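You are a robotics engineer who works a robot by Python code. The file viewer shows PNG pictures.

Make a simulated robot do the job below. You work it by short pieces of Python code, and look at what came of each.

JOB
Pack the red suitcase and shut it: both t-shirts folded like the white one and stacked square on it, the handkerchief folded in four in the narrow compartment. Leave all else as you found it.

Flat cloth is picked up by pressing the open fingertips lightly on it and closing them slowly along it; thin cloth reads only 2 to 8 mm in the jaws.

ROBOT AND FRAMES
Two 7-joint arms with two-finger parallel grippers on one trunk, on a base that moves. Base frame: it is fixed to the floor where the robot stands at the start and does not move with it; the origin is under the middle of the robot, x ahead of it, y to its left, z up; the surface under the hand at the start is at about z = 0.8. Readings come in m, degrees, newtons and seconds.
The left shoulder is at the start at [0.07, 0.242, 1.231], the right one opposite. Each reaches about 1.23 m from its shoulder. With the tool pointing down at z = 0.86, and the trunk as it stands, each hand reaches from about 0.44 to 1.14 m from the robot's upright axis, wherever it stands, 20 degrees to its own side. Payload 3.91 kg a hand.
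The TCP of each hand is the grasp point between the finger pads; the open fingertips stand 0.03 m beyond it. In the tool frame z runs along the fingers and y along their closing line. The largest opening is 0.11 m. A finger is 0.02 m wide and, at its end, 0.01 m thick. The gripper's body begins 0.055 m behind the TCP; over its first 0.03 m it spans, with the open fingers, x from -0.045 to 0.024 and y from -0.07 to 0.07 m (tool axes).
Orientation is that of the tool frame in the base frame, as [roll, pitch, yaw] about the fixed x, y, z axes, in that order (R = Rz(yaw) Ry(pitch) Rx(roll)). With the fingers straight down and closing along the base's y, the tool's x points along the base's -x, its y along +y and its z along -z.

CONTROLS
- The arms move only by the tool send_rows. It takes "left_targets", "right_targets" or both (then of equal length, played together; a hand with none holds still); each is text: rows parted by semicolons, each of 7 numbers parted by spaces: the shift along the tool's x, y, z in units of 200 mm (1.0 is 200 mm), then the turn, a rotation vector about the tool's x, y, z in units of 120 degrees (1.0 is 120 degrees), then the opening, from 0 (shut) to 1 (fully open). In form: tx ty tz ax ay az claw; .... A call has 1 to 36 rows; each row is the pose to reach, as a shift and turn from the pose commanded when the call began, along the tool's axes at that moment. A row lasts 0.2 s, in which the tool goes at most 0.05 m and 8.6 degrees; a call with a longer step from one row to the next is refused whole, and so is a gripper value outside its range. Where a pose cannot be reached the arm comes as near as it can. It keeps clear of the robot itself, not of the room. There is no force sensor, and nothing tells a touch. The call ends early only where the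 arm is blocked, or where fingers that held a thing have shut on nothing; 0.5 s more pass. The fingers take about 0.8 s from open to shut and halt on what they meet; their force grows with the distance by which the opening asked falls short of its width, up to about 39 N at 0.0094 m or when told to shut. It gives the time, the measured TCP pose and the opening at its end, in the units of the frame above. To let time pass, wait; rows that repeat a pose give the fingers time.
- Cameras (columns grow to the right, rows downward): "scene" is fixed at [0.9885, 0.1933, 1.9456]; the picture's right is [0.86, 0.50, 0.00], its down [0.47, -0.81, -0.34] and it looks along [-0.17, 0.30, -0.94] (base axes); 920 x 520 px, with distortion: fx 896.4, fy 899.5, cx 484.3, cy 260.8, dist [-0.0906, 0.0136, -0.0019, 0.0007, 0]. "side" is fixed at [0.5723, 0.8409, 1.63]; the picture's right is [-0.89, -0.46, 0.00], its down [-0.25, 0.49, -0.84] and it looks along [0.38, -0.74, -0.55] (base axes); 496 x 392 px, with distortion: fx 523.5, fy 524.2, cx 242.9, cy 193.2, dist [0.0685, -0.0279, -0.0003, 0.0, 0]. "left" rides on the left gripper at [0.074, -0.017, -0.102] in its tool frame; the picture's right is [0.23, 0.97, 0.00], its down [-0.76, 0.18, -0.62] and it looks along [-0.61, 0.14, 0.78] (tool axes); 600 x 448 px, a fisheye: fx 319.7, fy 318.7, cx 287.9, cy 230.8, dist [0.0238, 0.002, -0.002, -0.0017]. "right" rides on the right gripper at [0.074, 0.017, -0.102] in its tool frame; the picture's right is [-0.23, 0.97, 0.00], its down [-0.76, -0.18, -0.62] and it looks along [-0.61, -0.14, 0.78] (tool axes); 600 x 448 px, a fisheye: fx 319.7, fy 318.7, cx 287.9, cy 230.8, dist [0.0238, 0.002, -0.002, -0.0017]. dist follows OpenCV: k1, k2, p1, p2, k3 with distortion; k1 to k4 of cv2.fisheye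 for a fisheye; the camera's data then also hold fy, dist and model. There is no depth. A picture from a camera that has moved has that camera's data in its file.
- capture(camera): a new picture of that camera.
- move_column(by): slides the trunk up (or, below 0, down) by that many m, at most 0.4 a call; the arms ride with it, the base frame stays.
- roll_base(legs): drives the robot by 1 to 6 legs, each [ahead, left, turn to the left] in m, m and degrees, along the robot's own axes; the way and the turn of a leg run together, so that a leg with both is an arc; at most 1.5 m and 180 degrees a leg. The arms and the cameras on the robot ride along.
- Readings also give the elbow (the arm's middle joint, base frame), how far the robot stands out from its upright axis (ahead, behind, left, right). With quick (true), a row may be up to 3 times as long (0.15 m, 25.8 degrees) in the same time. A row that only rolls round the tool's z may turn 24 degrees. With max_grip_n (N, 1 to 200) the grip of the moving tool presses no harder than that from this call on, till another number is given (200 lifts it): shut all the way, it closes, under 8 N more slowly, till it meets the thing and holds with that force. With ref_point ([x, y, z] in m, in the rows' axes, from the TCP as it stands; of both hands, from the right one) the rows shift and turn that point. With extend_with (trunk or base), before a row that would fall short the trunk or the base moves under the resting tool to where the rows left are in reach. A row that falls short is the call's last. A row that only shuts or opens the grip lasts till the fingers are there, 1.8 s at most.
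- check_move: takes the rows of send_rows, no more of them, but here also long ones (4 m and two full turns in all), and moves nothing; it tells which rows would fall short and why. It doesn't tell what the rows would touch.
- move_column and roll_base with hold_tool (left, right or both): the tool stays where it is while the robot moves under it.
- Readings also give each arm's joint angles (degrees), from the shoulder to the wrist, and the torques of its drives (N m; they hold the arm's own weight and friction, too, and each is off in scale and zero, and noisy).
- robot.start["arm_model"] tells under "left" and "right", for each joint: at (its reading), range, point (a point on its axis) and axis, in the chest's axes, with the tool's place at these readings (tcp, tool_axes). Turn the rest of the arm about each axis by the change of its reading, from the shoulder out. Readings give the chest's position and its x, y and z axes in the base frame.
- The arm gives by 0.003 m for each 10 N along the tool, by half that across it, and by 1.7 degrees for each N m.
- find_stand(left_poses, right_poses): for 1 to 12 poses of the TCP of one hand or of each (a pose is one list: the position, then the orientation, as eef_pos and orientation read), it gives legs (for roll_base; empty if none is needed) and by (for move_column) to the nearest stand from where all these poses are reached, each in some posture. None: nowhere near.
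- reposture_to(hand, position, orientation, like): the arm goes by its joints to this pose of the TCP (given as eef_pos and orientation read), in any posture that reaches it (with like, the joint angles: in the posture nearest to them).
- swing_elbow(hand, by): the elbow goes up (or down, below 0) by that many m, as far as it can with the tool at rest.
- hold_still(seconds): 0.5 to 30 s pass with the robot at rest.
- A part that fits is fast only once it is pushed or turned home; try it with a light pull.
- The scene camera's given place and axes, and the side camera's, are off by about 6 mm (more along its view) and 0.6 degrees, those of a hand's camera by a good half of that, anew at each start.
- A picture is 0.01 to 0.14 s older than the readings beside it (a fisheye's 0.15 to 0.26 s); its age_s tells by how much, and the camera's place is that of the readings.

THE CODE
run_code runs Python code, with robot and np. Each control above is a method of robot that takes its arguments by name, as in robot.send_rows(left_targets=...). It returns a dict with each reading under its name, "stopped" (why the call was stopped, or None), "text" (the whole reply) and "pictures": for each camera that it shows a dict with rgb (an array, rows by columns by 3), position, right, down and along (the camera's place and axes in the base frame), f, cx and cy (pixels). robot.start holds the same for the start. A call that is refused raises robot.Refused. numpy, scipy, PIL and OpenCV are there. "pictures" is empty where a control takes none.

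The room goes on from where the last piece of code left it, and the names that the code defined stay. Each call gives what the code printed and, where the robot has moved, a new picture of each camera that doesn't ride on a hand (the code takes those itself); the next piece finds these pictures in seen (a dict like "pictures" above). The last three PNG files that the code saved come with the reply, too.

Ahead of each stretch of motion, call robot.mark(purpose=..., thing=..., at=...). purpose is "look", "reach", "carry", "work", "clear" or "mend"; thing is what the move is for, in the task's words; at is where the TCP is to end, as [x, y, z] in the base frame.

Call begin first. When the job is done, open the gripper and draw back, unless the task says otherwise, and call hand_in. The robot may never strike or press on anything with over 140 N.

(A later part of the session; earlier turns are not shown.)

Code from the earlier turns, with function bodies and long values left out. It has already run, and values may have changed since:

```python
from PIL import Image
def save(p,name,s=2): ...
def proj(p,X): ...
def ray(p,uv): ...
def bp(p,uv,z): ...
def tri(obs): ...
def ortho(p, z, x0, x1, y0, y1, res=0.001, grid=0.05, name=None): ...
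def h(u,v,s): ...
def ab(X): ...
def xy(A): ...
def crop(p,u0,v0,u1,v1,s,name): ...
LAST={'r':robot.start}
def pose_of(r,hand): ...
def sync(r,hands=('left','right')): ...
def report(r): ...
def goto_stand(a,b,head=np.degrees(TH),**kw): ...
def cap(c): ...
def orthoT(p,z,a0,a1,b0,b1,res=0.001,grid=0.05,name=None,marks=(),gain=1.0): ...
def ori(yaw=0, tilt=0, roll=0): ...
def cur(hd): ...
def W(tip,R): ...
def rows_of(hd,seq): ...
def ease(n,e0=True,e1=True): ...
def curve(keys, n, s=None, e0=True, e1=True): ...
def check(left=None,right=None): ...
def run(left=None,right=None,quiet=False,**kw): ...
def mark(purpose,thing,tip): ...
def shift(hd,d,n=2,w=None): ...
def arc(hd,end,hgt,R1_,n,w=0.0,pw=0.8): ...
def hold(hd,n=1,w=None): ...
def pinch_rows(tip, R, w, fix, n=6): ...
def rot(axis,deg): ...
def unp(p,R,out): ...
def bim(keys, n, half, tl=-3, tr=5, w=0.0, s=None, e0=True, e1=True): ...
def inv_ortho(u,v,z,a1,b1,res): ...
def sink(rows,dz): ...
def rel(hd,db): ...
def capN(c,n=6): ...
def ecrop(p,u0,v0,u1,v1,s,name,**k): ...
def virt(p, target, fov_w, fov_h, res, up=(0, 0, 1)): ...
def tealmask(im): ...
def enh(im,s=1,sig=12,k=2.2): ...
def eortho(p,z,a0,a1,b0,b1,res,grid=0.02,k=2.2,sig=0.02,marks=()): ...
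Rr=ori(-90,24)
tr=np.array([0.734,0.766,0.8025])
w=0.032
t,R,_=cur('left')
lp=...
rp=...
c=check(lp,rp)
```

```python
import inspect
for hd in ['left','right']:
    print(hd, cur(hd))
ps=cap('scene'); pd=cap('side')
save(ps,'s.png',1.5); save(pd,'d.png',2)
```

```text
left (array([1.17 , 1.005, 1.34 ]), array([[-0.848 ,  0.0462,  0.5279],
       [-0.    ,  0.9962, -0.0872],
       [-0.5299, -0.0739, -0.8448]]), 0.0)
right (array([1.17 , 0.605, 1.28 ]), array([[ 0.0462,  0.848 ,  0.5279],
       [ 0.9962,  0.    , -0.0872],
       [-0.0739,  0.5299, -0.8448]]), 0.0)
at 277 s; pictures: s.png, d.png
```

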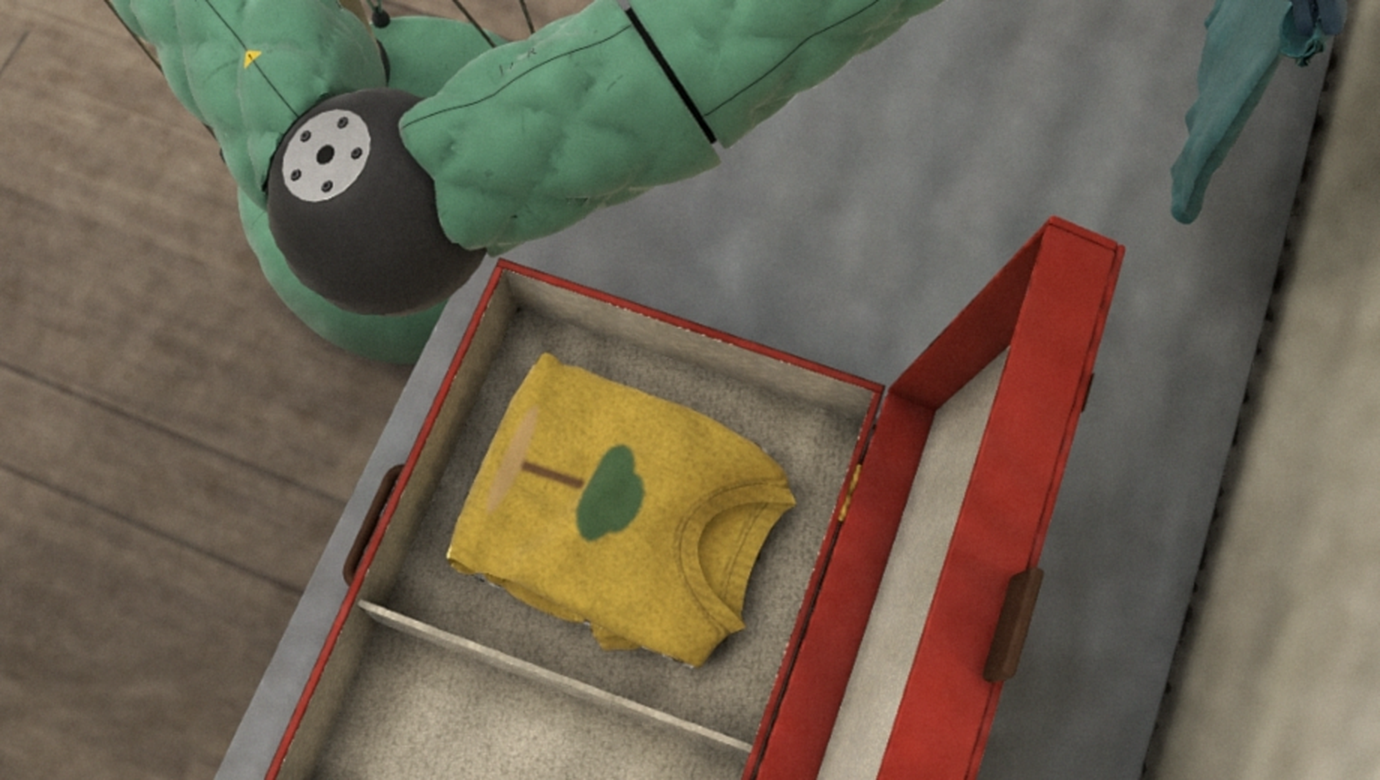

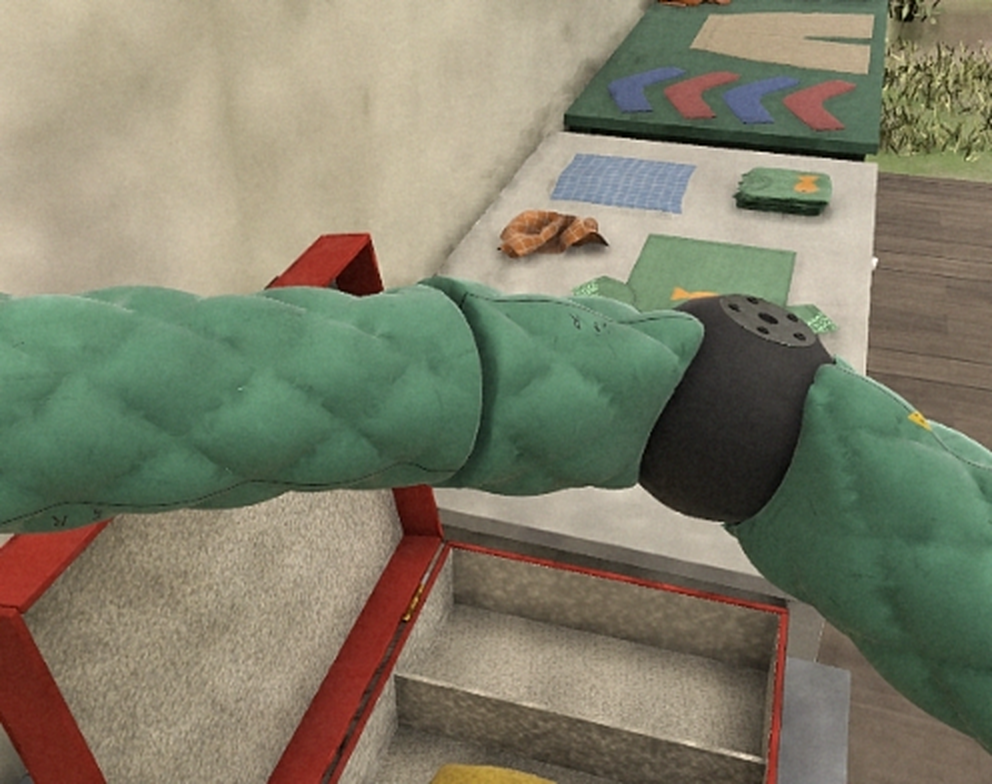

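```python
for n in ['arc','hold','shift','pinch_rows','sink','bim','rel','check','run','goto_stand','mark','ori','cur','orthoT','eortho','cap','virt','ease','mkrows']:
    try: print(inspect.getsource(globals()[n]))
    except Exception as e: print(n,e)
pl=cap('left'); pr=cap('right')
save(pl,'l.png',2); save(pr,'r.png',2)
```

```text
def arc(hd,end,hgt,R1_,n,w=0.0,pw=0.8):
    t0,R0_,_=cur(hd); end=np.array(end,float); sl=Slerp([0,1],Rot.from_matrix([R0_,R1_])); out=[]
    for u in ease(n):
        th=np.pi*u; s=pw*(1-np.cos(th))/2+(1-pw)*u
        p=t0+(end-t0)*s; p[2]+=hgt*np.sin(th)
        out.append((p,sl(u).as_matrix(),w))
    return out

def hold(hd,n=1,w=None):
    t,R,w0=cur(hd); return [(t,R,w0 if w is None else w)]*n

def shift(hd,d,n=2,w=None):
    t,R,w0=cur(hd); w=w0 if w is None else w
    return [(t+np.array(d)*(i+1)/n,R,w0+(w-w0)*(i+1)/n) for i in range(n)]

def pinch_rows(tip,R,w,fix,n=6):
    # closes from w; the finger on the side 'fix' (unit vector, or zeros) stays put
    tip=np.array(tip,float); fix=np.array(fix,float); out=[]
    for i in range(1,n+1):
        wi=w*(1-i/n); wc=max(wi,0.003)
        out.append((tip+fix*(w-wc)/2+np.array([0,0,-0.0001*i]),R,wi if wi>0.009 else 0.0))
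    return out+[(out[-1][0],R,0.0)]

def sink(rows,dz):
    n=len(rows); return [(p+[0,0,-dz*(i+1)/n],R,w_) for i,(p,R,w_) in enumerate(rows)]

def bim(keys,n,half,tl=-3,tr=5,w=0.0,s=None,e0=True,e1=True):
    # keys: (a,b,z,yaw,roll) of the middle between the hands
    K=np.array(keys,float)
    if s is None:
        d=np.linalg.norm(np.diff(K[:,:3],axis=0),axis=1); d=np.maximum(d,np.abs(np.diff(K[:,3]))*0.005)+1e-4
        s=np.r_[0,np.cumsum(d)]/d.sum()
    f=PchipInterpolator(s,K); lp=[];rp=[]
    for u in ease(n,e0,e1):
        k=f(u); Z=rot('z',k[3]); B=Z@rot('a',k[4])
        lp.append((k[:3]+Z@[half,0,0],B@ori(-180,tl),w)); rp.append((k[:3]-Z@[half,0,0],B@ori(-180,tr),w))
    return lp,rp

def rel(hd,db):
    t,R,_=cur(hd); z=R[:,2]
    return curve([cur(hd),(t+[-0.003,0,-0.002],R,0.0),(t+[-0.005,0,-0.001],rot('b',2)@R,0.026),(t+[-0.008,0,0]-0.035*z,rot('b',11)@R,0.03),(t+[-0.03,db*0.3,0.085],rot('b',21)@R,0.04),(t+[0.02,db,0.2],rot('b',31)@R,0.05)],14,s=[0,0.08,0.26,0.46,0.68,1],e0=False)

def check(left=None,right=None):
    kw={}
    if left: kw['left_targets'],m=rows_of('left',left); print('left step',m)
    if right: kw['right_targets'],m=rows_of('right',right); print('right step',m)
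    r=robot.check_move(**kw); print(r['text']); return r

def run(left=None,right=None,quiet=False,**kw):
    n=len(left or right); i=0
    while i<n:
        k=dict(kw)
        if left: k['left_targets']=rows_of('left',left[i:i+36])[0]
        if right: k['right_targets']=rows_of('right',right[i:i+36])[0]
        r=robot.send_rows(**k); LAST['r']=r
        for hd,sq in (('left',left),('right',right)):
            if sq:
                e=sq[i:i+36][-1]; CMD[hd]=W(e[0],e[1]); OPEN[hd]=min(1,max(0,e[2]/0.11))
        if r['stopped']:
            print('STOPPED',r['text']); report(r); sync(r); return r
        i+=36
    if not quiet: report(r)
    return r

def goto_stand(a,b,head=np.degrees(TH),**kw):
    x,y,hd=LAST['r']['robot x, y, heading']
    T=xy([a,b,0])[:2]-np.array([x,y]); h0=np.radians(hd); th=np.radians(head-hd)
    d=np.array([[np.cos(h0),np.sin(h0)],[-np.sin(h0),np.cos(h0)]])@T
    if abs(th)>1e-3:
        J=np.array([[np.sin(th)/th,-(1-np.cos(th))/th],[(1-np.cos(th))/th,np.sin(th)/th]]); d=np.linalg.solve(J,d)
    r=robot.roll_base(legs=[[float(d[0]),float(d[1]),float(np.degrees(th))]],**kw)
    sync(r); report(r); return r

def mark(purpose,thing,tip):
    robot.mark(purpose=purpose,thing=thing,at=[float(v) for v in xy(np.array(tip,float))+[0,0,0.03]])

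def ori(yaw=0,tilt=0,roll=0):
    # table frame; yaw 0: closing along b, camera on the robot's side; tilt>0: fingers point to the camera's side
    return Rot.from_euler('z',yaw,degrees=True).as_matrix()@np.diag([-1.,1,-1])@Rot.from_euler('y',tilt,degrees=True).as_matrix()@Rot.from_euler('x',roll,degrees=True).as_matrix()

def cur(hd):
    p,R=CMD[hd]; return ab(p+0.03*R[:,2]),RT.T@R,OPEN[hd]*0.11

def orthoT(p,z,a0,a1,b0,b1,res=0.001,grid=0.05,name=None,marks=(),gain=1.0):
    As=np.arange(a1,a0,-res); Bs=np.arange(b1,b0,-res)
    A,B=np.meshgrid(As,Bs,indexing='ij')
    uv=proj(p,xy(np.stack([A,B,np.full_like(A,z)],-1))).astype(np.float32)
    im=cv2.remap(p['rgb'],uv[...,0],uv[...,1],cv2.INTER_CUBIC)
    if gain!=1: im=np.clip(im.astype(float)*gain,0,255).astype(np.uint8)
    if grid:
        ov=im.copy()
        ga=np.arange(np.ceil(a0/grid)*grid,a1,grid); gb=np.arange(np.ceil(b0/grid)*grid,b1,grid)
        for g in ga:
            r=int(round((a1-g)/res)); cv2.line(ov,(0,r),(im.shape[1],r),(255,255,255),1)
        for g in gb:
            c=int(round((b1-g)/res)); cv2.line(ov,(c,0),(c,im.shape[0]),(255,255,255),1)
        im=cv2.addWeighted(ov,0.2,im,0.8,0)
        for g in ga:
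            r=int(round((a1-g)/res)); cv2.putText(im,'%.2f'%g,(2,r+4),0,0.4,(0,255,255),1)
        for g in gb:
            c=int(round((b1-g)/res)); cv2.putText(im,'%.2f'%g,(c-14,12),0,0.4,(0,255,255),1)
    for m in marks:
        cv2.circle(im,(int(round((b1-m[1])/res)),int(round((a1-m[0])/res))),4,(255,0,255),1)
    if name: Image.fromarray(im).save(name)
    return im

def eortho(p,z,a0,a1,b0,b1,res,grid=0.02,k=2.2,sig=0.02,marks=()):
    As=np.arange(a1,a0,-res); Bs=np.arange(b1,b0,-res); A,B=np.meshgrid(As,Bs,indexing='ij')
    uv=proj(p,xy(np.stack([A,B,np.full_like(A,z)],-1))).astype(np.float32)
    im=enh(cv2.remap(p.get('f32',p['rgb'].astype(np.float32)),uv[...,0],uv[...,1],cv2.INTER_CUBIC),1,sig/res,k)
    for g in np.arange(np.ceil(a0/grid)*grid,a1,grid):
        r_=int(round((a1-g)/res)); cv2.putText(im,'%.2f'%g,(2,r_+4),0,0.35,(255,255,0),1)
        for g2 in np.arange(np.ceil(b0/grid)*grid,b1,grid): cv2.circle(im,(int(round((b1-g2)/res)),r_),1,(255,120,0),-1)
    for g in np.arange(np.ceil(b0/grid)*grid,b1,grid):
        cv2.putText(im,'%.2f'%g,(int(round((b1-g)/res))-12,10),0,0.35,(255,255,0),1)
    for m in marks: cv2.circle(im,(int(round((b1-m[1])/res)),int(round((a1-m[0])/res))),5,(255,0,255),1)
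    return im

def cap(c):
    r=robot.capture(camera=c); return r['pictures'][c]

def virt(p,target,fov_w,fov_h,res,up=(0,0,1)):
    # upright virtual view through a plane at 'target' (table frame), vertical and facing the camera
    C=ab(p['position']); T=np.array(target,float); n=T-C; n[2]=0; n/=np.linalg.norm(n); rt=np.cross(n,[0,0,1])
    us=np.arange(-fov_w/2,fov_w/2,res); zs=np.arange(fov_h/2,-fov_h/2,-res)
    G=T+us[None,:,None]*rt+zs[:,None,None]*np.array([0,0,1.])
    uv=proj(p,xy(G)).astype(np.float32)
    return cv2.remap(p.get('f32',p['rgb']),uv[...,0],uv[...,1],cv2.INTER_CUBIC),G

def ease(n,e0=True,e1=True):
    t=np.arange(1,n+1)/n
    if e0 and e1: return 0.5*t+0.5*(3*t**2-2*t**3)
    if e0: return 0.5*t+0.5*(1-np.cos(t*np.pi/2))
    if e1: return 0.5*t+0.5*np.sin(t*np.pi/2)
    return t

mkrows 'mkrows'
at 277 s; pictures: l.png, r.png
```

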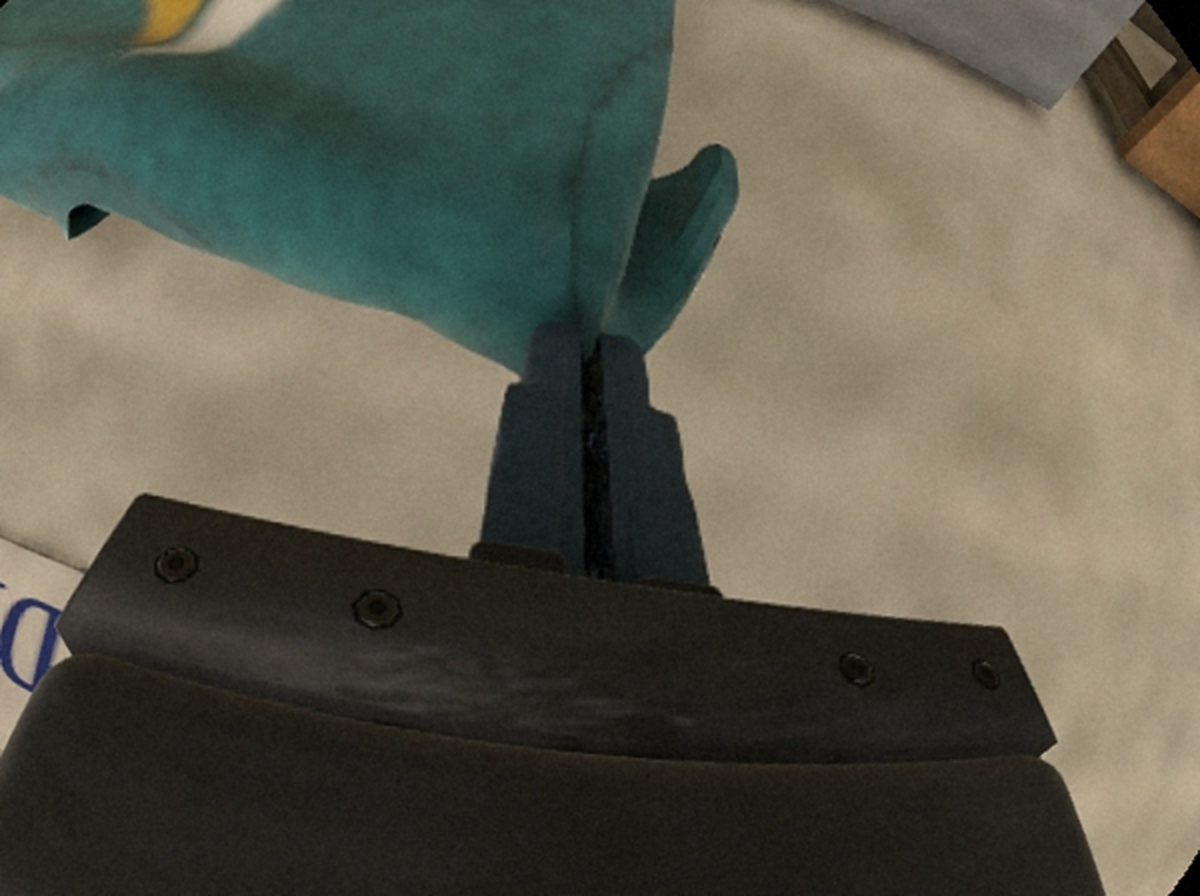

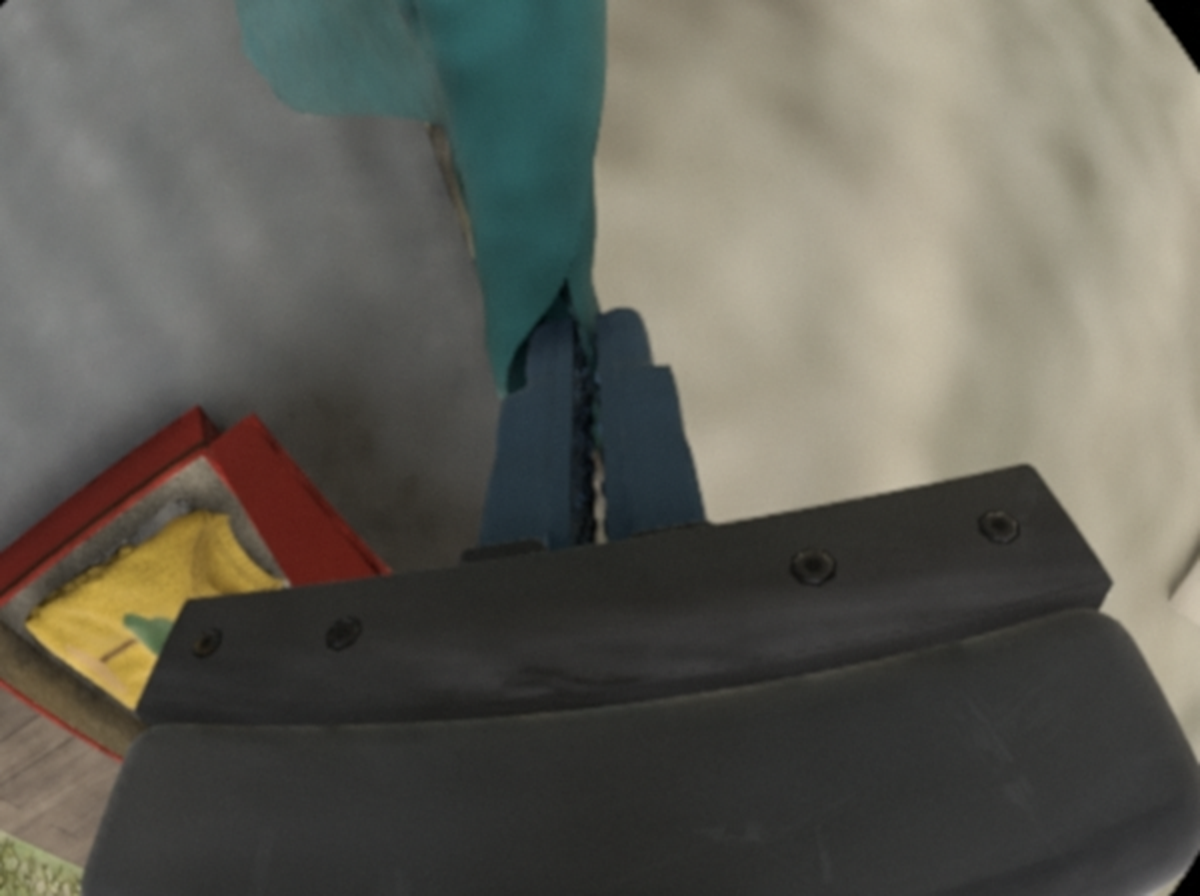

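```python
tL,RL,_=cur('left'); tR,RR,_=cur('right')
def RLf(t): return rot('b',t)@rot('a',-5)@ori(0,0)
def RRf(t): return rot('b',t)@ori(-90,-5)
s=[0,0.13,0.38,0.72,1]
lp=curve([cur('left'),((1.19,1.0,1.255),RLf(-32),0),((1.07,0.992,1.125),RLf(-30),0),((0.885,0.98,0.95),RLf(-18),0),((0.715,0.972,0.825),RLf(0),0)],30,s=s)
rp=curve([cur('right'),((1.19,0.60,1.195),RRf(-32),0),((1.085,0.592,1.07),RRf(-30),0),((0.92,0.58,0.91),RRf(-18),0),((0.775,0.572,0.822),RRf(-2),0)],30,s=s)
check(lp,rp)
print(LAST['r']['text'])
```

```text
left step [np.float64(0.03164090682302139), np.float64(2.376190476190466)]
right step [np.float64(0.028634110976120092), np.float64(2.112169312169307)]
every row is in reach
t: 275.3
left_eef_pos: [0.976, 1.182, 1.3642]
left_orientation: [-175.1, 32.1, -170.8]
left_gripper_width: 0.0027
left_joint angles: [126.3, 34.7, -114.3, 82.5, 99.9, -64.7, 44.4]
left_joint torques: [48.78, -8.81, 14.73, -8.26, -0.7, 0.32, 0.32]
left_elbow: [0.42, 1.421, 1.498]
right_eef_pos: [1.0415, 0.7879, 1.3048]
right_orientation: [147.8, 4.2, 96.4]
right_gripper_width: 0.0035
right_joint angles: [101.2, 36.3, -80.8, 85.5, -110.3, 88.7, -41.1]
right_joint torques: [53.16, 0.4, 19.13, 0.49, -0.59, -0.38, -0.35]
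right_elbow: [0.654, 0.389, 1.33]
left joints allow a turn about the tool's z of: [210.0, -130.0]
right joints allow a turn about the tool's z of: [240.0, -130.0]
trunk travel left (down, up): [-0.681, 0.259]
robot x, y, heading: [0.059, 0.8324, 9.2]
stands out: [0.99, 0.27, 0.62, 0.62]
chest position: [0.0715, 0.8339, 1.235]
chest axes: [[0.9867, 0.1619, -0.0116], [-0.1619, 0.9868, 0.0], [0.0114, 0.0019, 0.9999]]
at 277 s; pictures: scene, side
```

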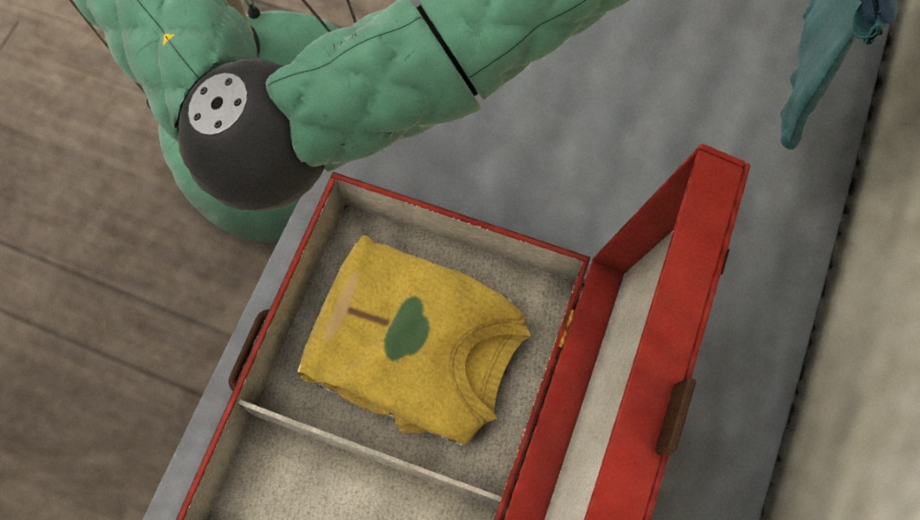

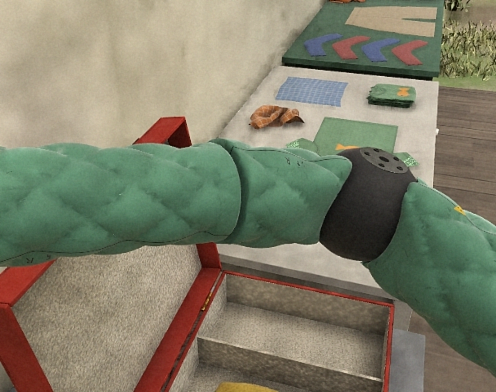

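```python
mark('carry','teal t-shirt, laid face down on the table',(0.715,0.972,0.825))
r=run(lp,rp)
ps=capN('scene'); pl=capN('left'); pr=capN('right')
Image.fromarray(eortho(ps,0.805,0.6,1.3,0.42,1.1,0.0008,grid=0.05)).save('s.png')
save(pl,'l.png',2); save(pr,'r.png',2)
```

```text
left tip [0.7147 0.9721 0.824 ] z-axis [-0.   -0.09 -1.  ] w 0.0027 err [-0.0003  0.0001 -0.001 ] elbow [0.64 1.44 1.26] q [96.3, 49.0, -123.3, 132.6, 72.9, -61.3, 85.7]
right tip [0.7755 0.5726 0.8214] z-axis [ 0.04 -0.08 -1.  ] w 0.0035 err [ 0.0004  0.0006 -0.0006] elbow [0.57 0.14 1.14] q [73.5, 56.9, -95.1, 126.8, -112.7, 84.3, -17.4]
t 283.8 stopped None base [0.059, 0.8324, 9.2] chest z 1.2354
at 284 s; pictures: scene, side, s.png, l.png, r.png
```

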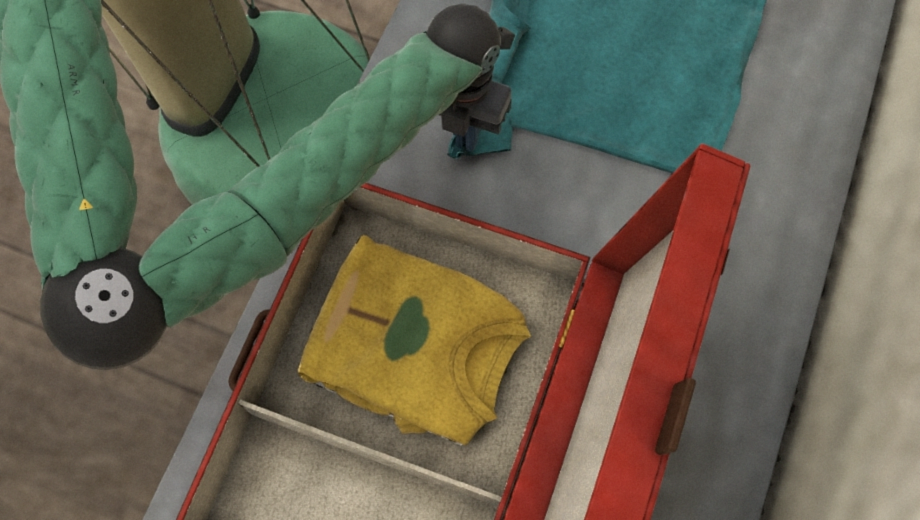

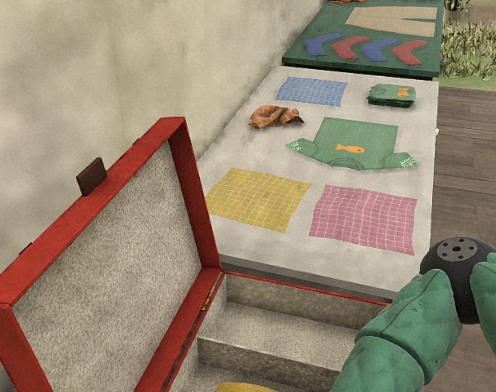

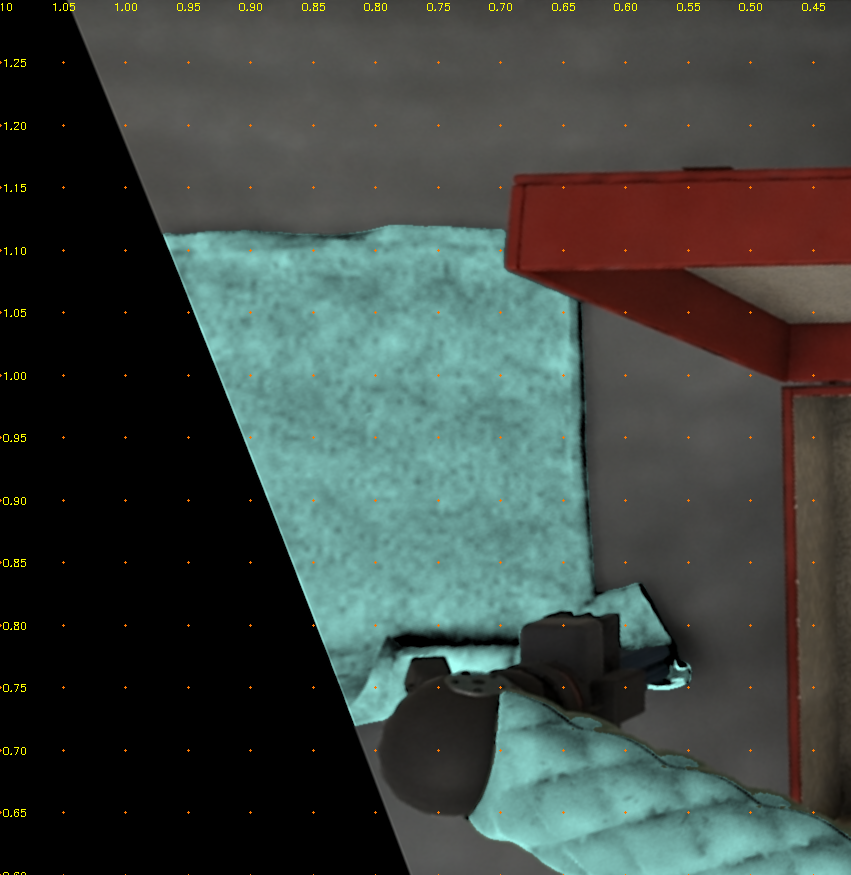

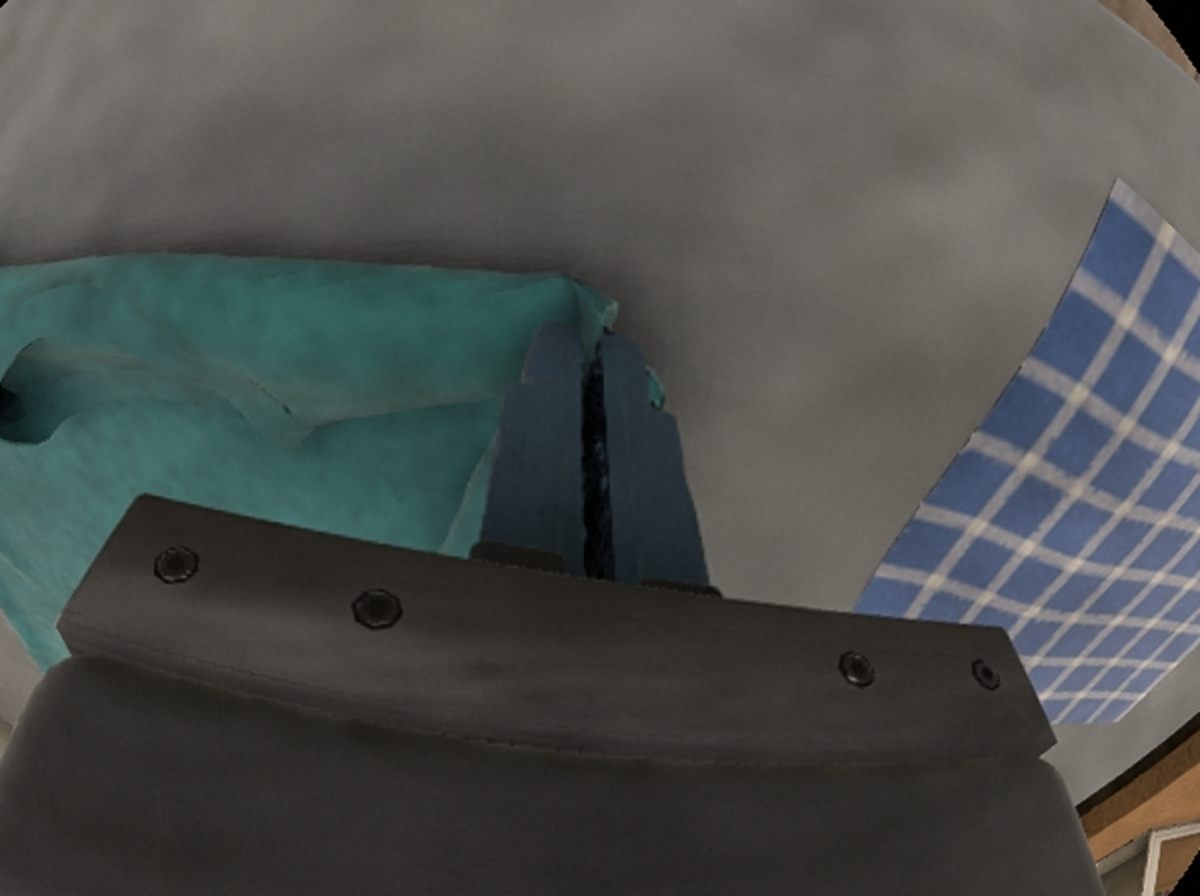

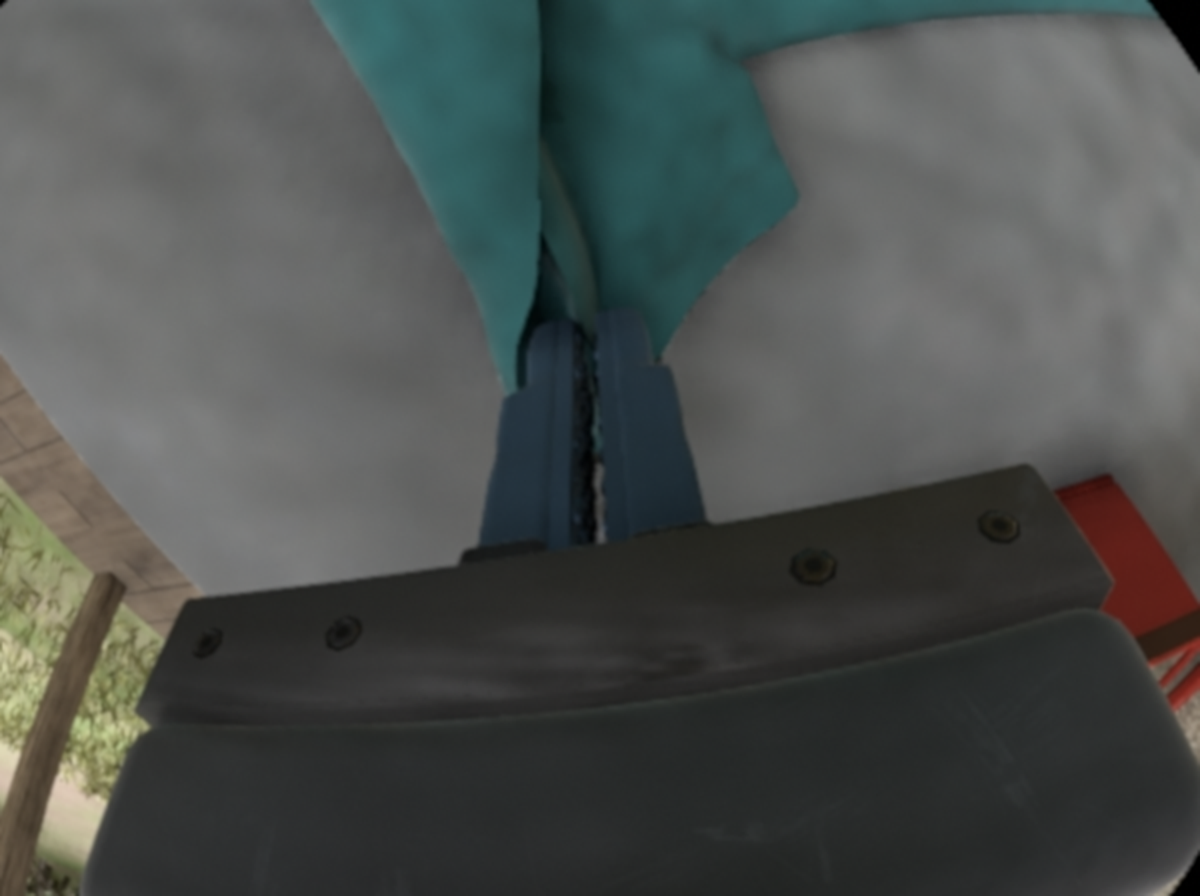

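```python
Image.fromarray(eortho(pl,0.812,0.6,0.95,0.65,1.15,0.0005,grid=0.05)).save('l.png')
Image.fromarray(eortho(pr,0.812,0.6,0.95,0.48,0.85,0.0005,grid=0.05)).save('r.png')
ecrop(ps,400,0,600,180,5,'s.png')
```

```text
at 284 s; pictures: l.png, r.png, s.png
```

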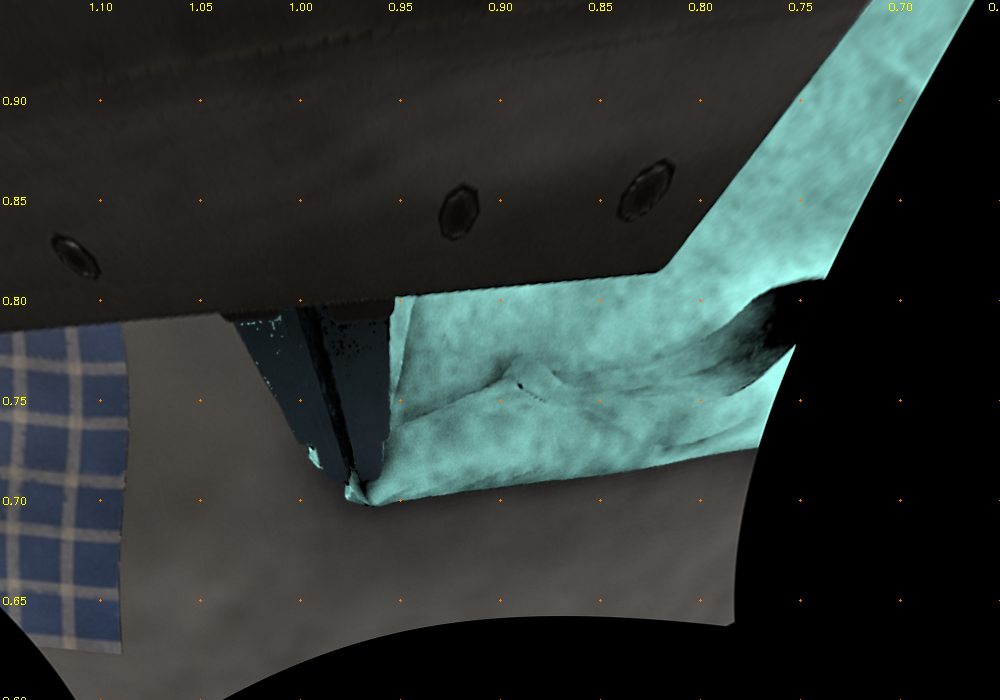

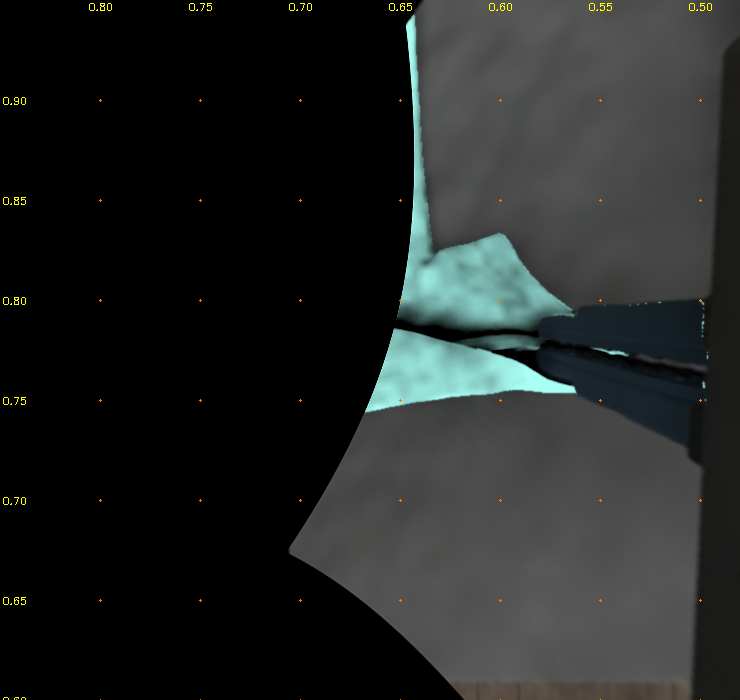

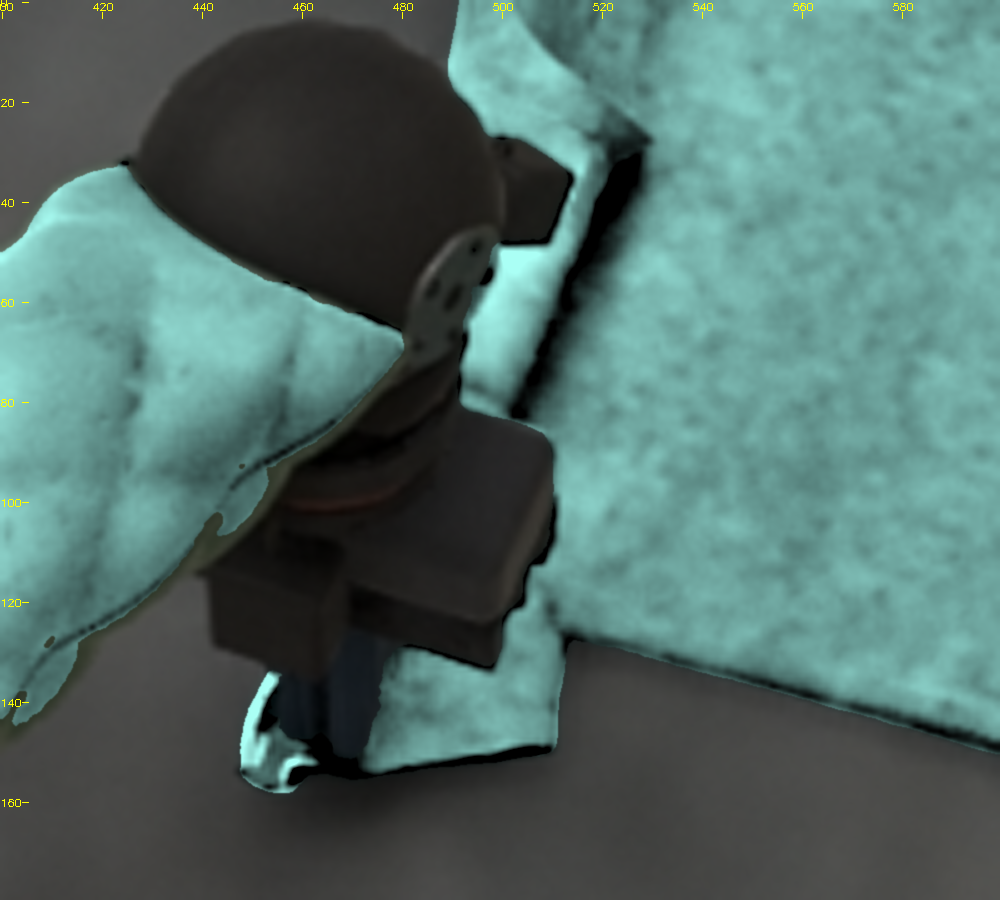

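```python
tL,RL,_=cur('left'); tR,RR,_=cur('right')
mark('clear','teal t-shirt',(0.745,0.985,0.99))
lp=curve([cur('left'),(tL+[-0.004,0.002,-0.008],RL,0.0),(tL+[-0.006,0.003,-0.008],RL,0.03),(tL+[-0.012,0.005,0.04],RL,0.034),((0.745,0.985,0.99),ori(0,8),0.034)],13,s=[0,0.12,0.32,0.52,1],e0=False)
rp=curve([cur('right'),(tR+[-0.008,-0.005,-0.006],RR,0.0),(tR+[-0.012,-0.008,-0.006],RR,0.03),(tR+[-0.012,0.0,0.045],RR,0.034),((0.785,0.70,0.96),ori(-90,8),0.03)],13,s=[0,0.12,0.32,0.52,1],e0=False)
r=run(lp,rp)
ps=capN('scene'); pl=capN('left'); pr=capN('right')
Image.fromarray(eortho(ps,0.808,0.6,0.95,0.48,0.9,0.0005,grid=0.05)).save('s.png')
Image.fromarray(eortho(pl,0.808,0.6,1.05,0.6,1.15,0.0005,grid=0.05)).save('l.png')
Image.fromarray(eortho(pr,0.808,0.6,0.95,0.48,0.9,0.0005,grid=0.05)).save('r.png')
```

```text
left tip [0.745  0.9861 0.9892] z-axis [-0.14 -0.   -0.99] w 0.0347 err [-0.0002  0.0011 -0.0008] elbow [0.62 1.45 1.35] q [109.6, 49.8, -115.7, 130.0, 100.5, -75.8, 75.2]
right tip [0.7856 0.7012 0.9591] z-axis [ 0.    0.14 -0.99] w 0.0316 err [ 0.0003  0.0014 -0.0009] elbow [0.64 0.19 1.17] q [79.3, 48.5, -84.7, 127.7, -96.5, 84.2, -11.3]
t 287.7 stopped None base [0.059, 0.8324, 9.2] chest z 1.2368
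at 288 s; pictures: scene, side, s.png, l.png, r.png
```

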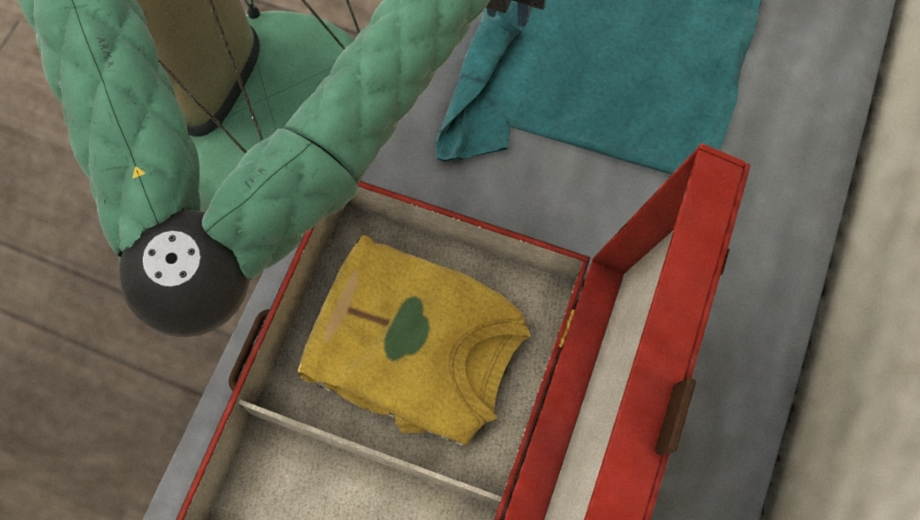

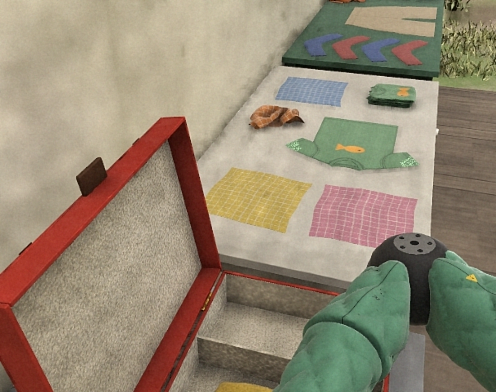

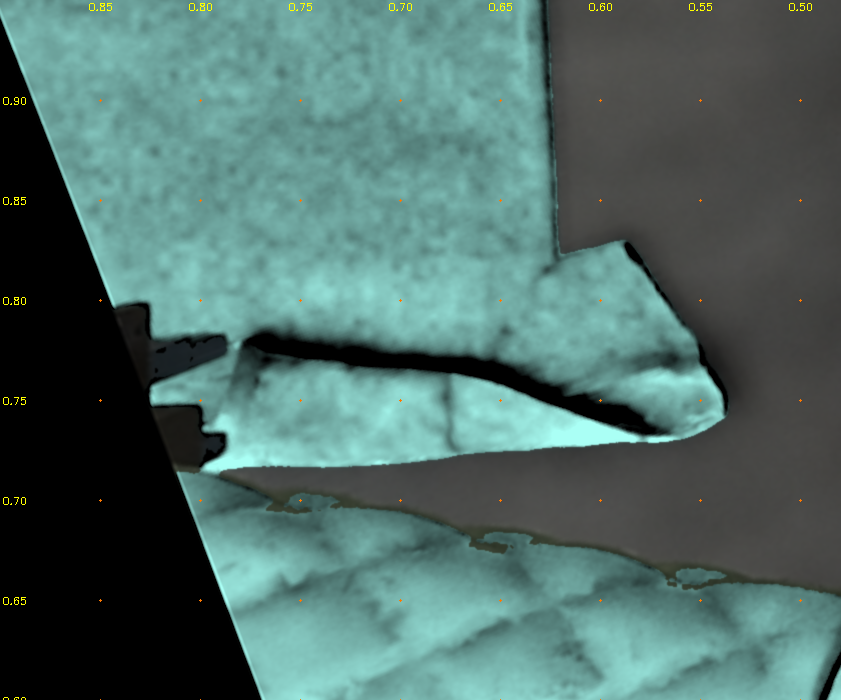

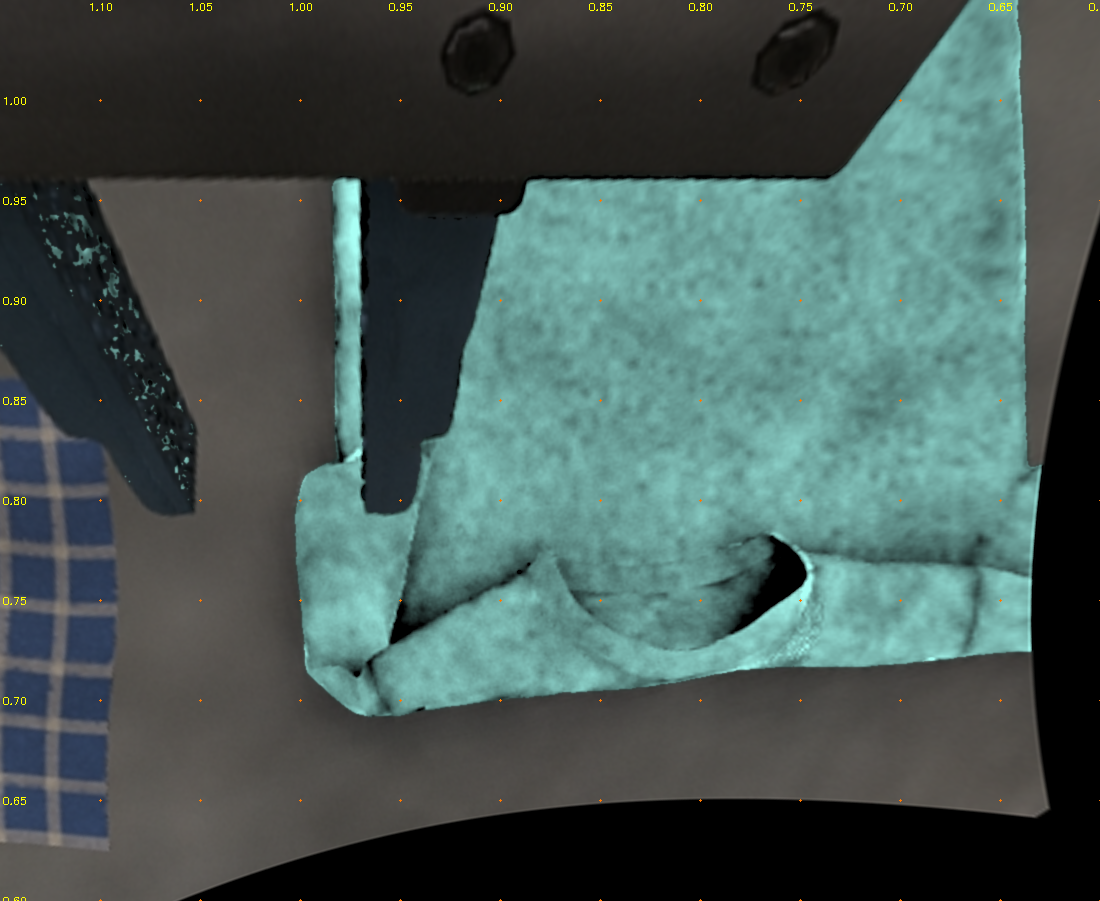

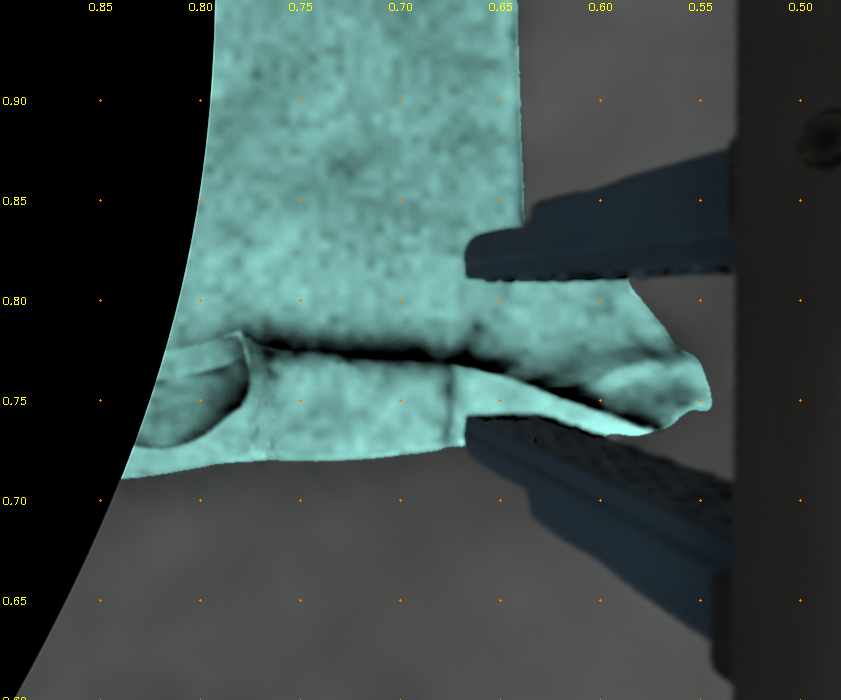

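```python
for j in robot.start['arm_model']['right']['joints'] if 'joints' in robot.start['arm_model']['right'] else []: print(j['range'])
print(robot.start['arm_model']['right'].keys() if hasattr(robot.start['arm_model']['right'],'keys') else '')
def P(p,a,b,z): return proj(p,xy(np.array([a,b,z],float)))
def T3(*obs):
    return tri([(p,P(p,a,b,z)) for p,a,b,z in obs])
print(T3((pl,0.783,0.765,0.808),(pr,0.784,0.78,0.808)))
print(T3((pl,0.768,0.661,0.808),(pr,0.768,0.675,0.808)))
print(T3((pl,0.724,0.667,0.808),(pr,0.727,0.673,0.808)))
```

```text
dict_keys(['at', 'range', 'point', 'axis', 'slides', 'tcp', 'tool_axes'])
(array([0.6457, 0.8931, 0.8243]), [array([1.3, 3.2]), array([-3.6,  2.9])])
(array([0.6473, 0.7925, 0.823 ]), [array([1.3, 2.2]), array([-2.6,  2.4])])
(array([0.6074, 0.781 , 0.8118]), [array([1.1, 1.7]), array([-1.9,  2. ])])
at 288 s; pictures: none, as the robot has not moved
```

```python
print(robot.start['arm_model']['right']['range'])
mark('reach','teal t-shirt, flopped right shoulder',(0.767,0.742,0.8165))
r=goto_stand(0.115,0.812,hold_tool='both')
Rp=rot('b',32)@ori(-90,0)
tip=np.array([0.767,0.742,0.8165])
rp=curve([cur('right'),(tip-0.06*Rp[:,2],Rp,0.032),(tip,Rp,0.032)],10)
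check(right=rp)
```

```text
[[-66.0, 170.0], [-23.0, 147.0], [-147.0, 147.0], [2.0, 144.0], [-164.0, 164.0], [-115.0, 115.0], [-172.0, 172.0]]
left tip [0.7444 0.9846 0.9893] z-axis [-0.14  0.   -0.99] w 0.0347 err [0. 0. 0.] elbow [0.56 1.42 1.35] q [109.0, 46.4, -115.4, 120.0, 102.9, -76.5, 67.8]
right tip [0.784  0.7001 0.9597] z-axis [ 0.    0.14 -0.99] w 0.0316 err [0. 0. 0.] elbow [0.58 0.21 1.17] q [80.8, 45.8, -84.9, 118.1, -94.7, 83.9, -18.3]
t 290.4 stopped None base [-0.0201, 0.8163, 9.3] chest z 1.235
right step [np.float64(0.024184192376142076), np.float64(5.411802542763762)]
every row is in reach
at 290 s; pictures: scene, side
```

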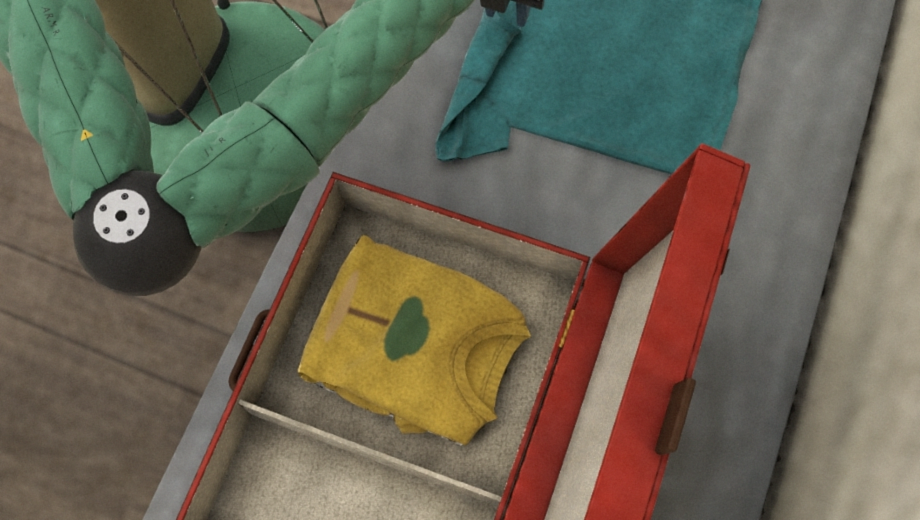

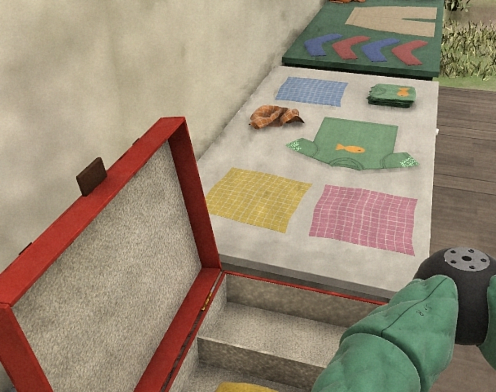

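```python
end=np.array([0.751,0.742,0.8165]); n=5
cl=[(tip+(end-tip)*(i/n),Rp,0.032*(1-i/n) if 0.032*(1-i/n)>0.009 else 0.0) for i in range(1,n+1)]+[(end,Rp,0.0)]
r=run(right=rp+cl)
pl=capN('left'); pr=capN('right')
Image.fromarray(eortho(pl,0.808,0.6,1.05,0.6,1.15,0.0005,grid=0.05)).save('l.png')
save(pr,'r.png',2)
```

```text
left tip [0.7449 0.9853 0.9887] z-axis [-0.14 -0.   -0.99] w 0.0347 err [ 0.0004  0.0008 -0.0006] elbow [0.56 1.42 1.35] q [108.9, 46.4, -115.4, 120.0, 102.9, -76.4, 67.8]
right tip [0.7513 0.7415 0.8167] z-axis [-0.53 -0.   -0.85] w 0.002 err [ 0.0003 -0.0004  0.0003] elbow [0.63 0.3  1.09] q [72.4, 33.5, -91.1, 99.2, -77.7, 94.5, -23.7]
t 294.3 stopped None base [-0.0201, 0.8164, 9.3] chest z 1.2358
at 294 s; pictures: scene, side, l.png, r.png
```

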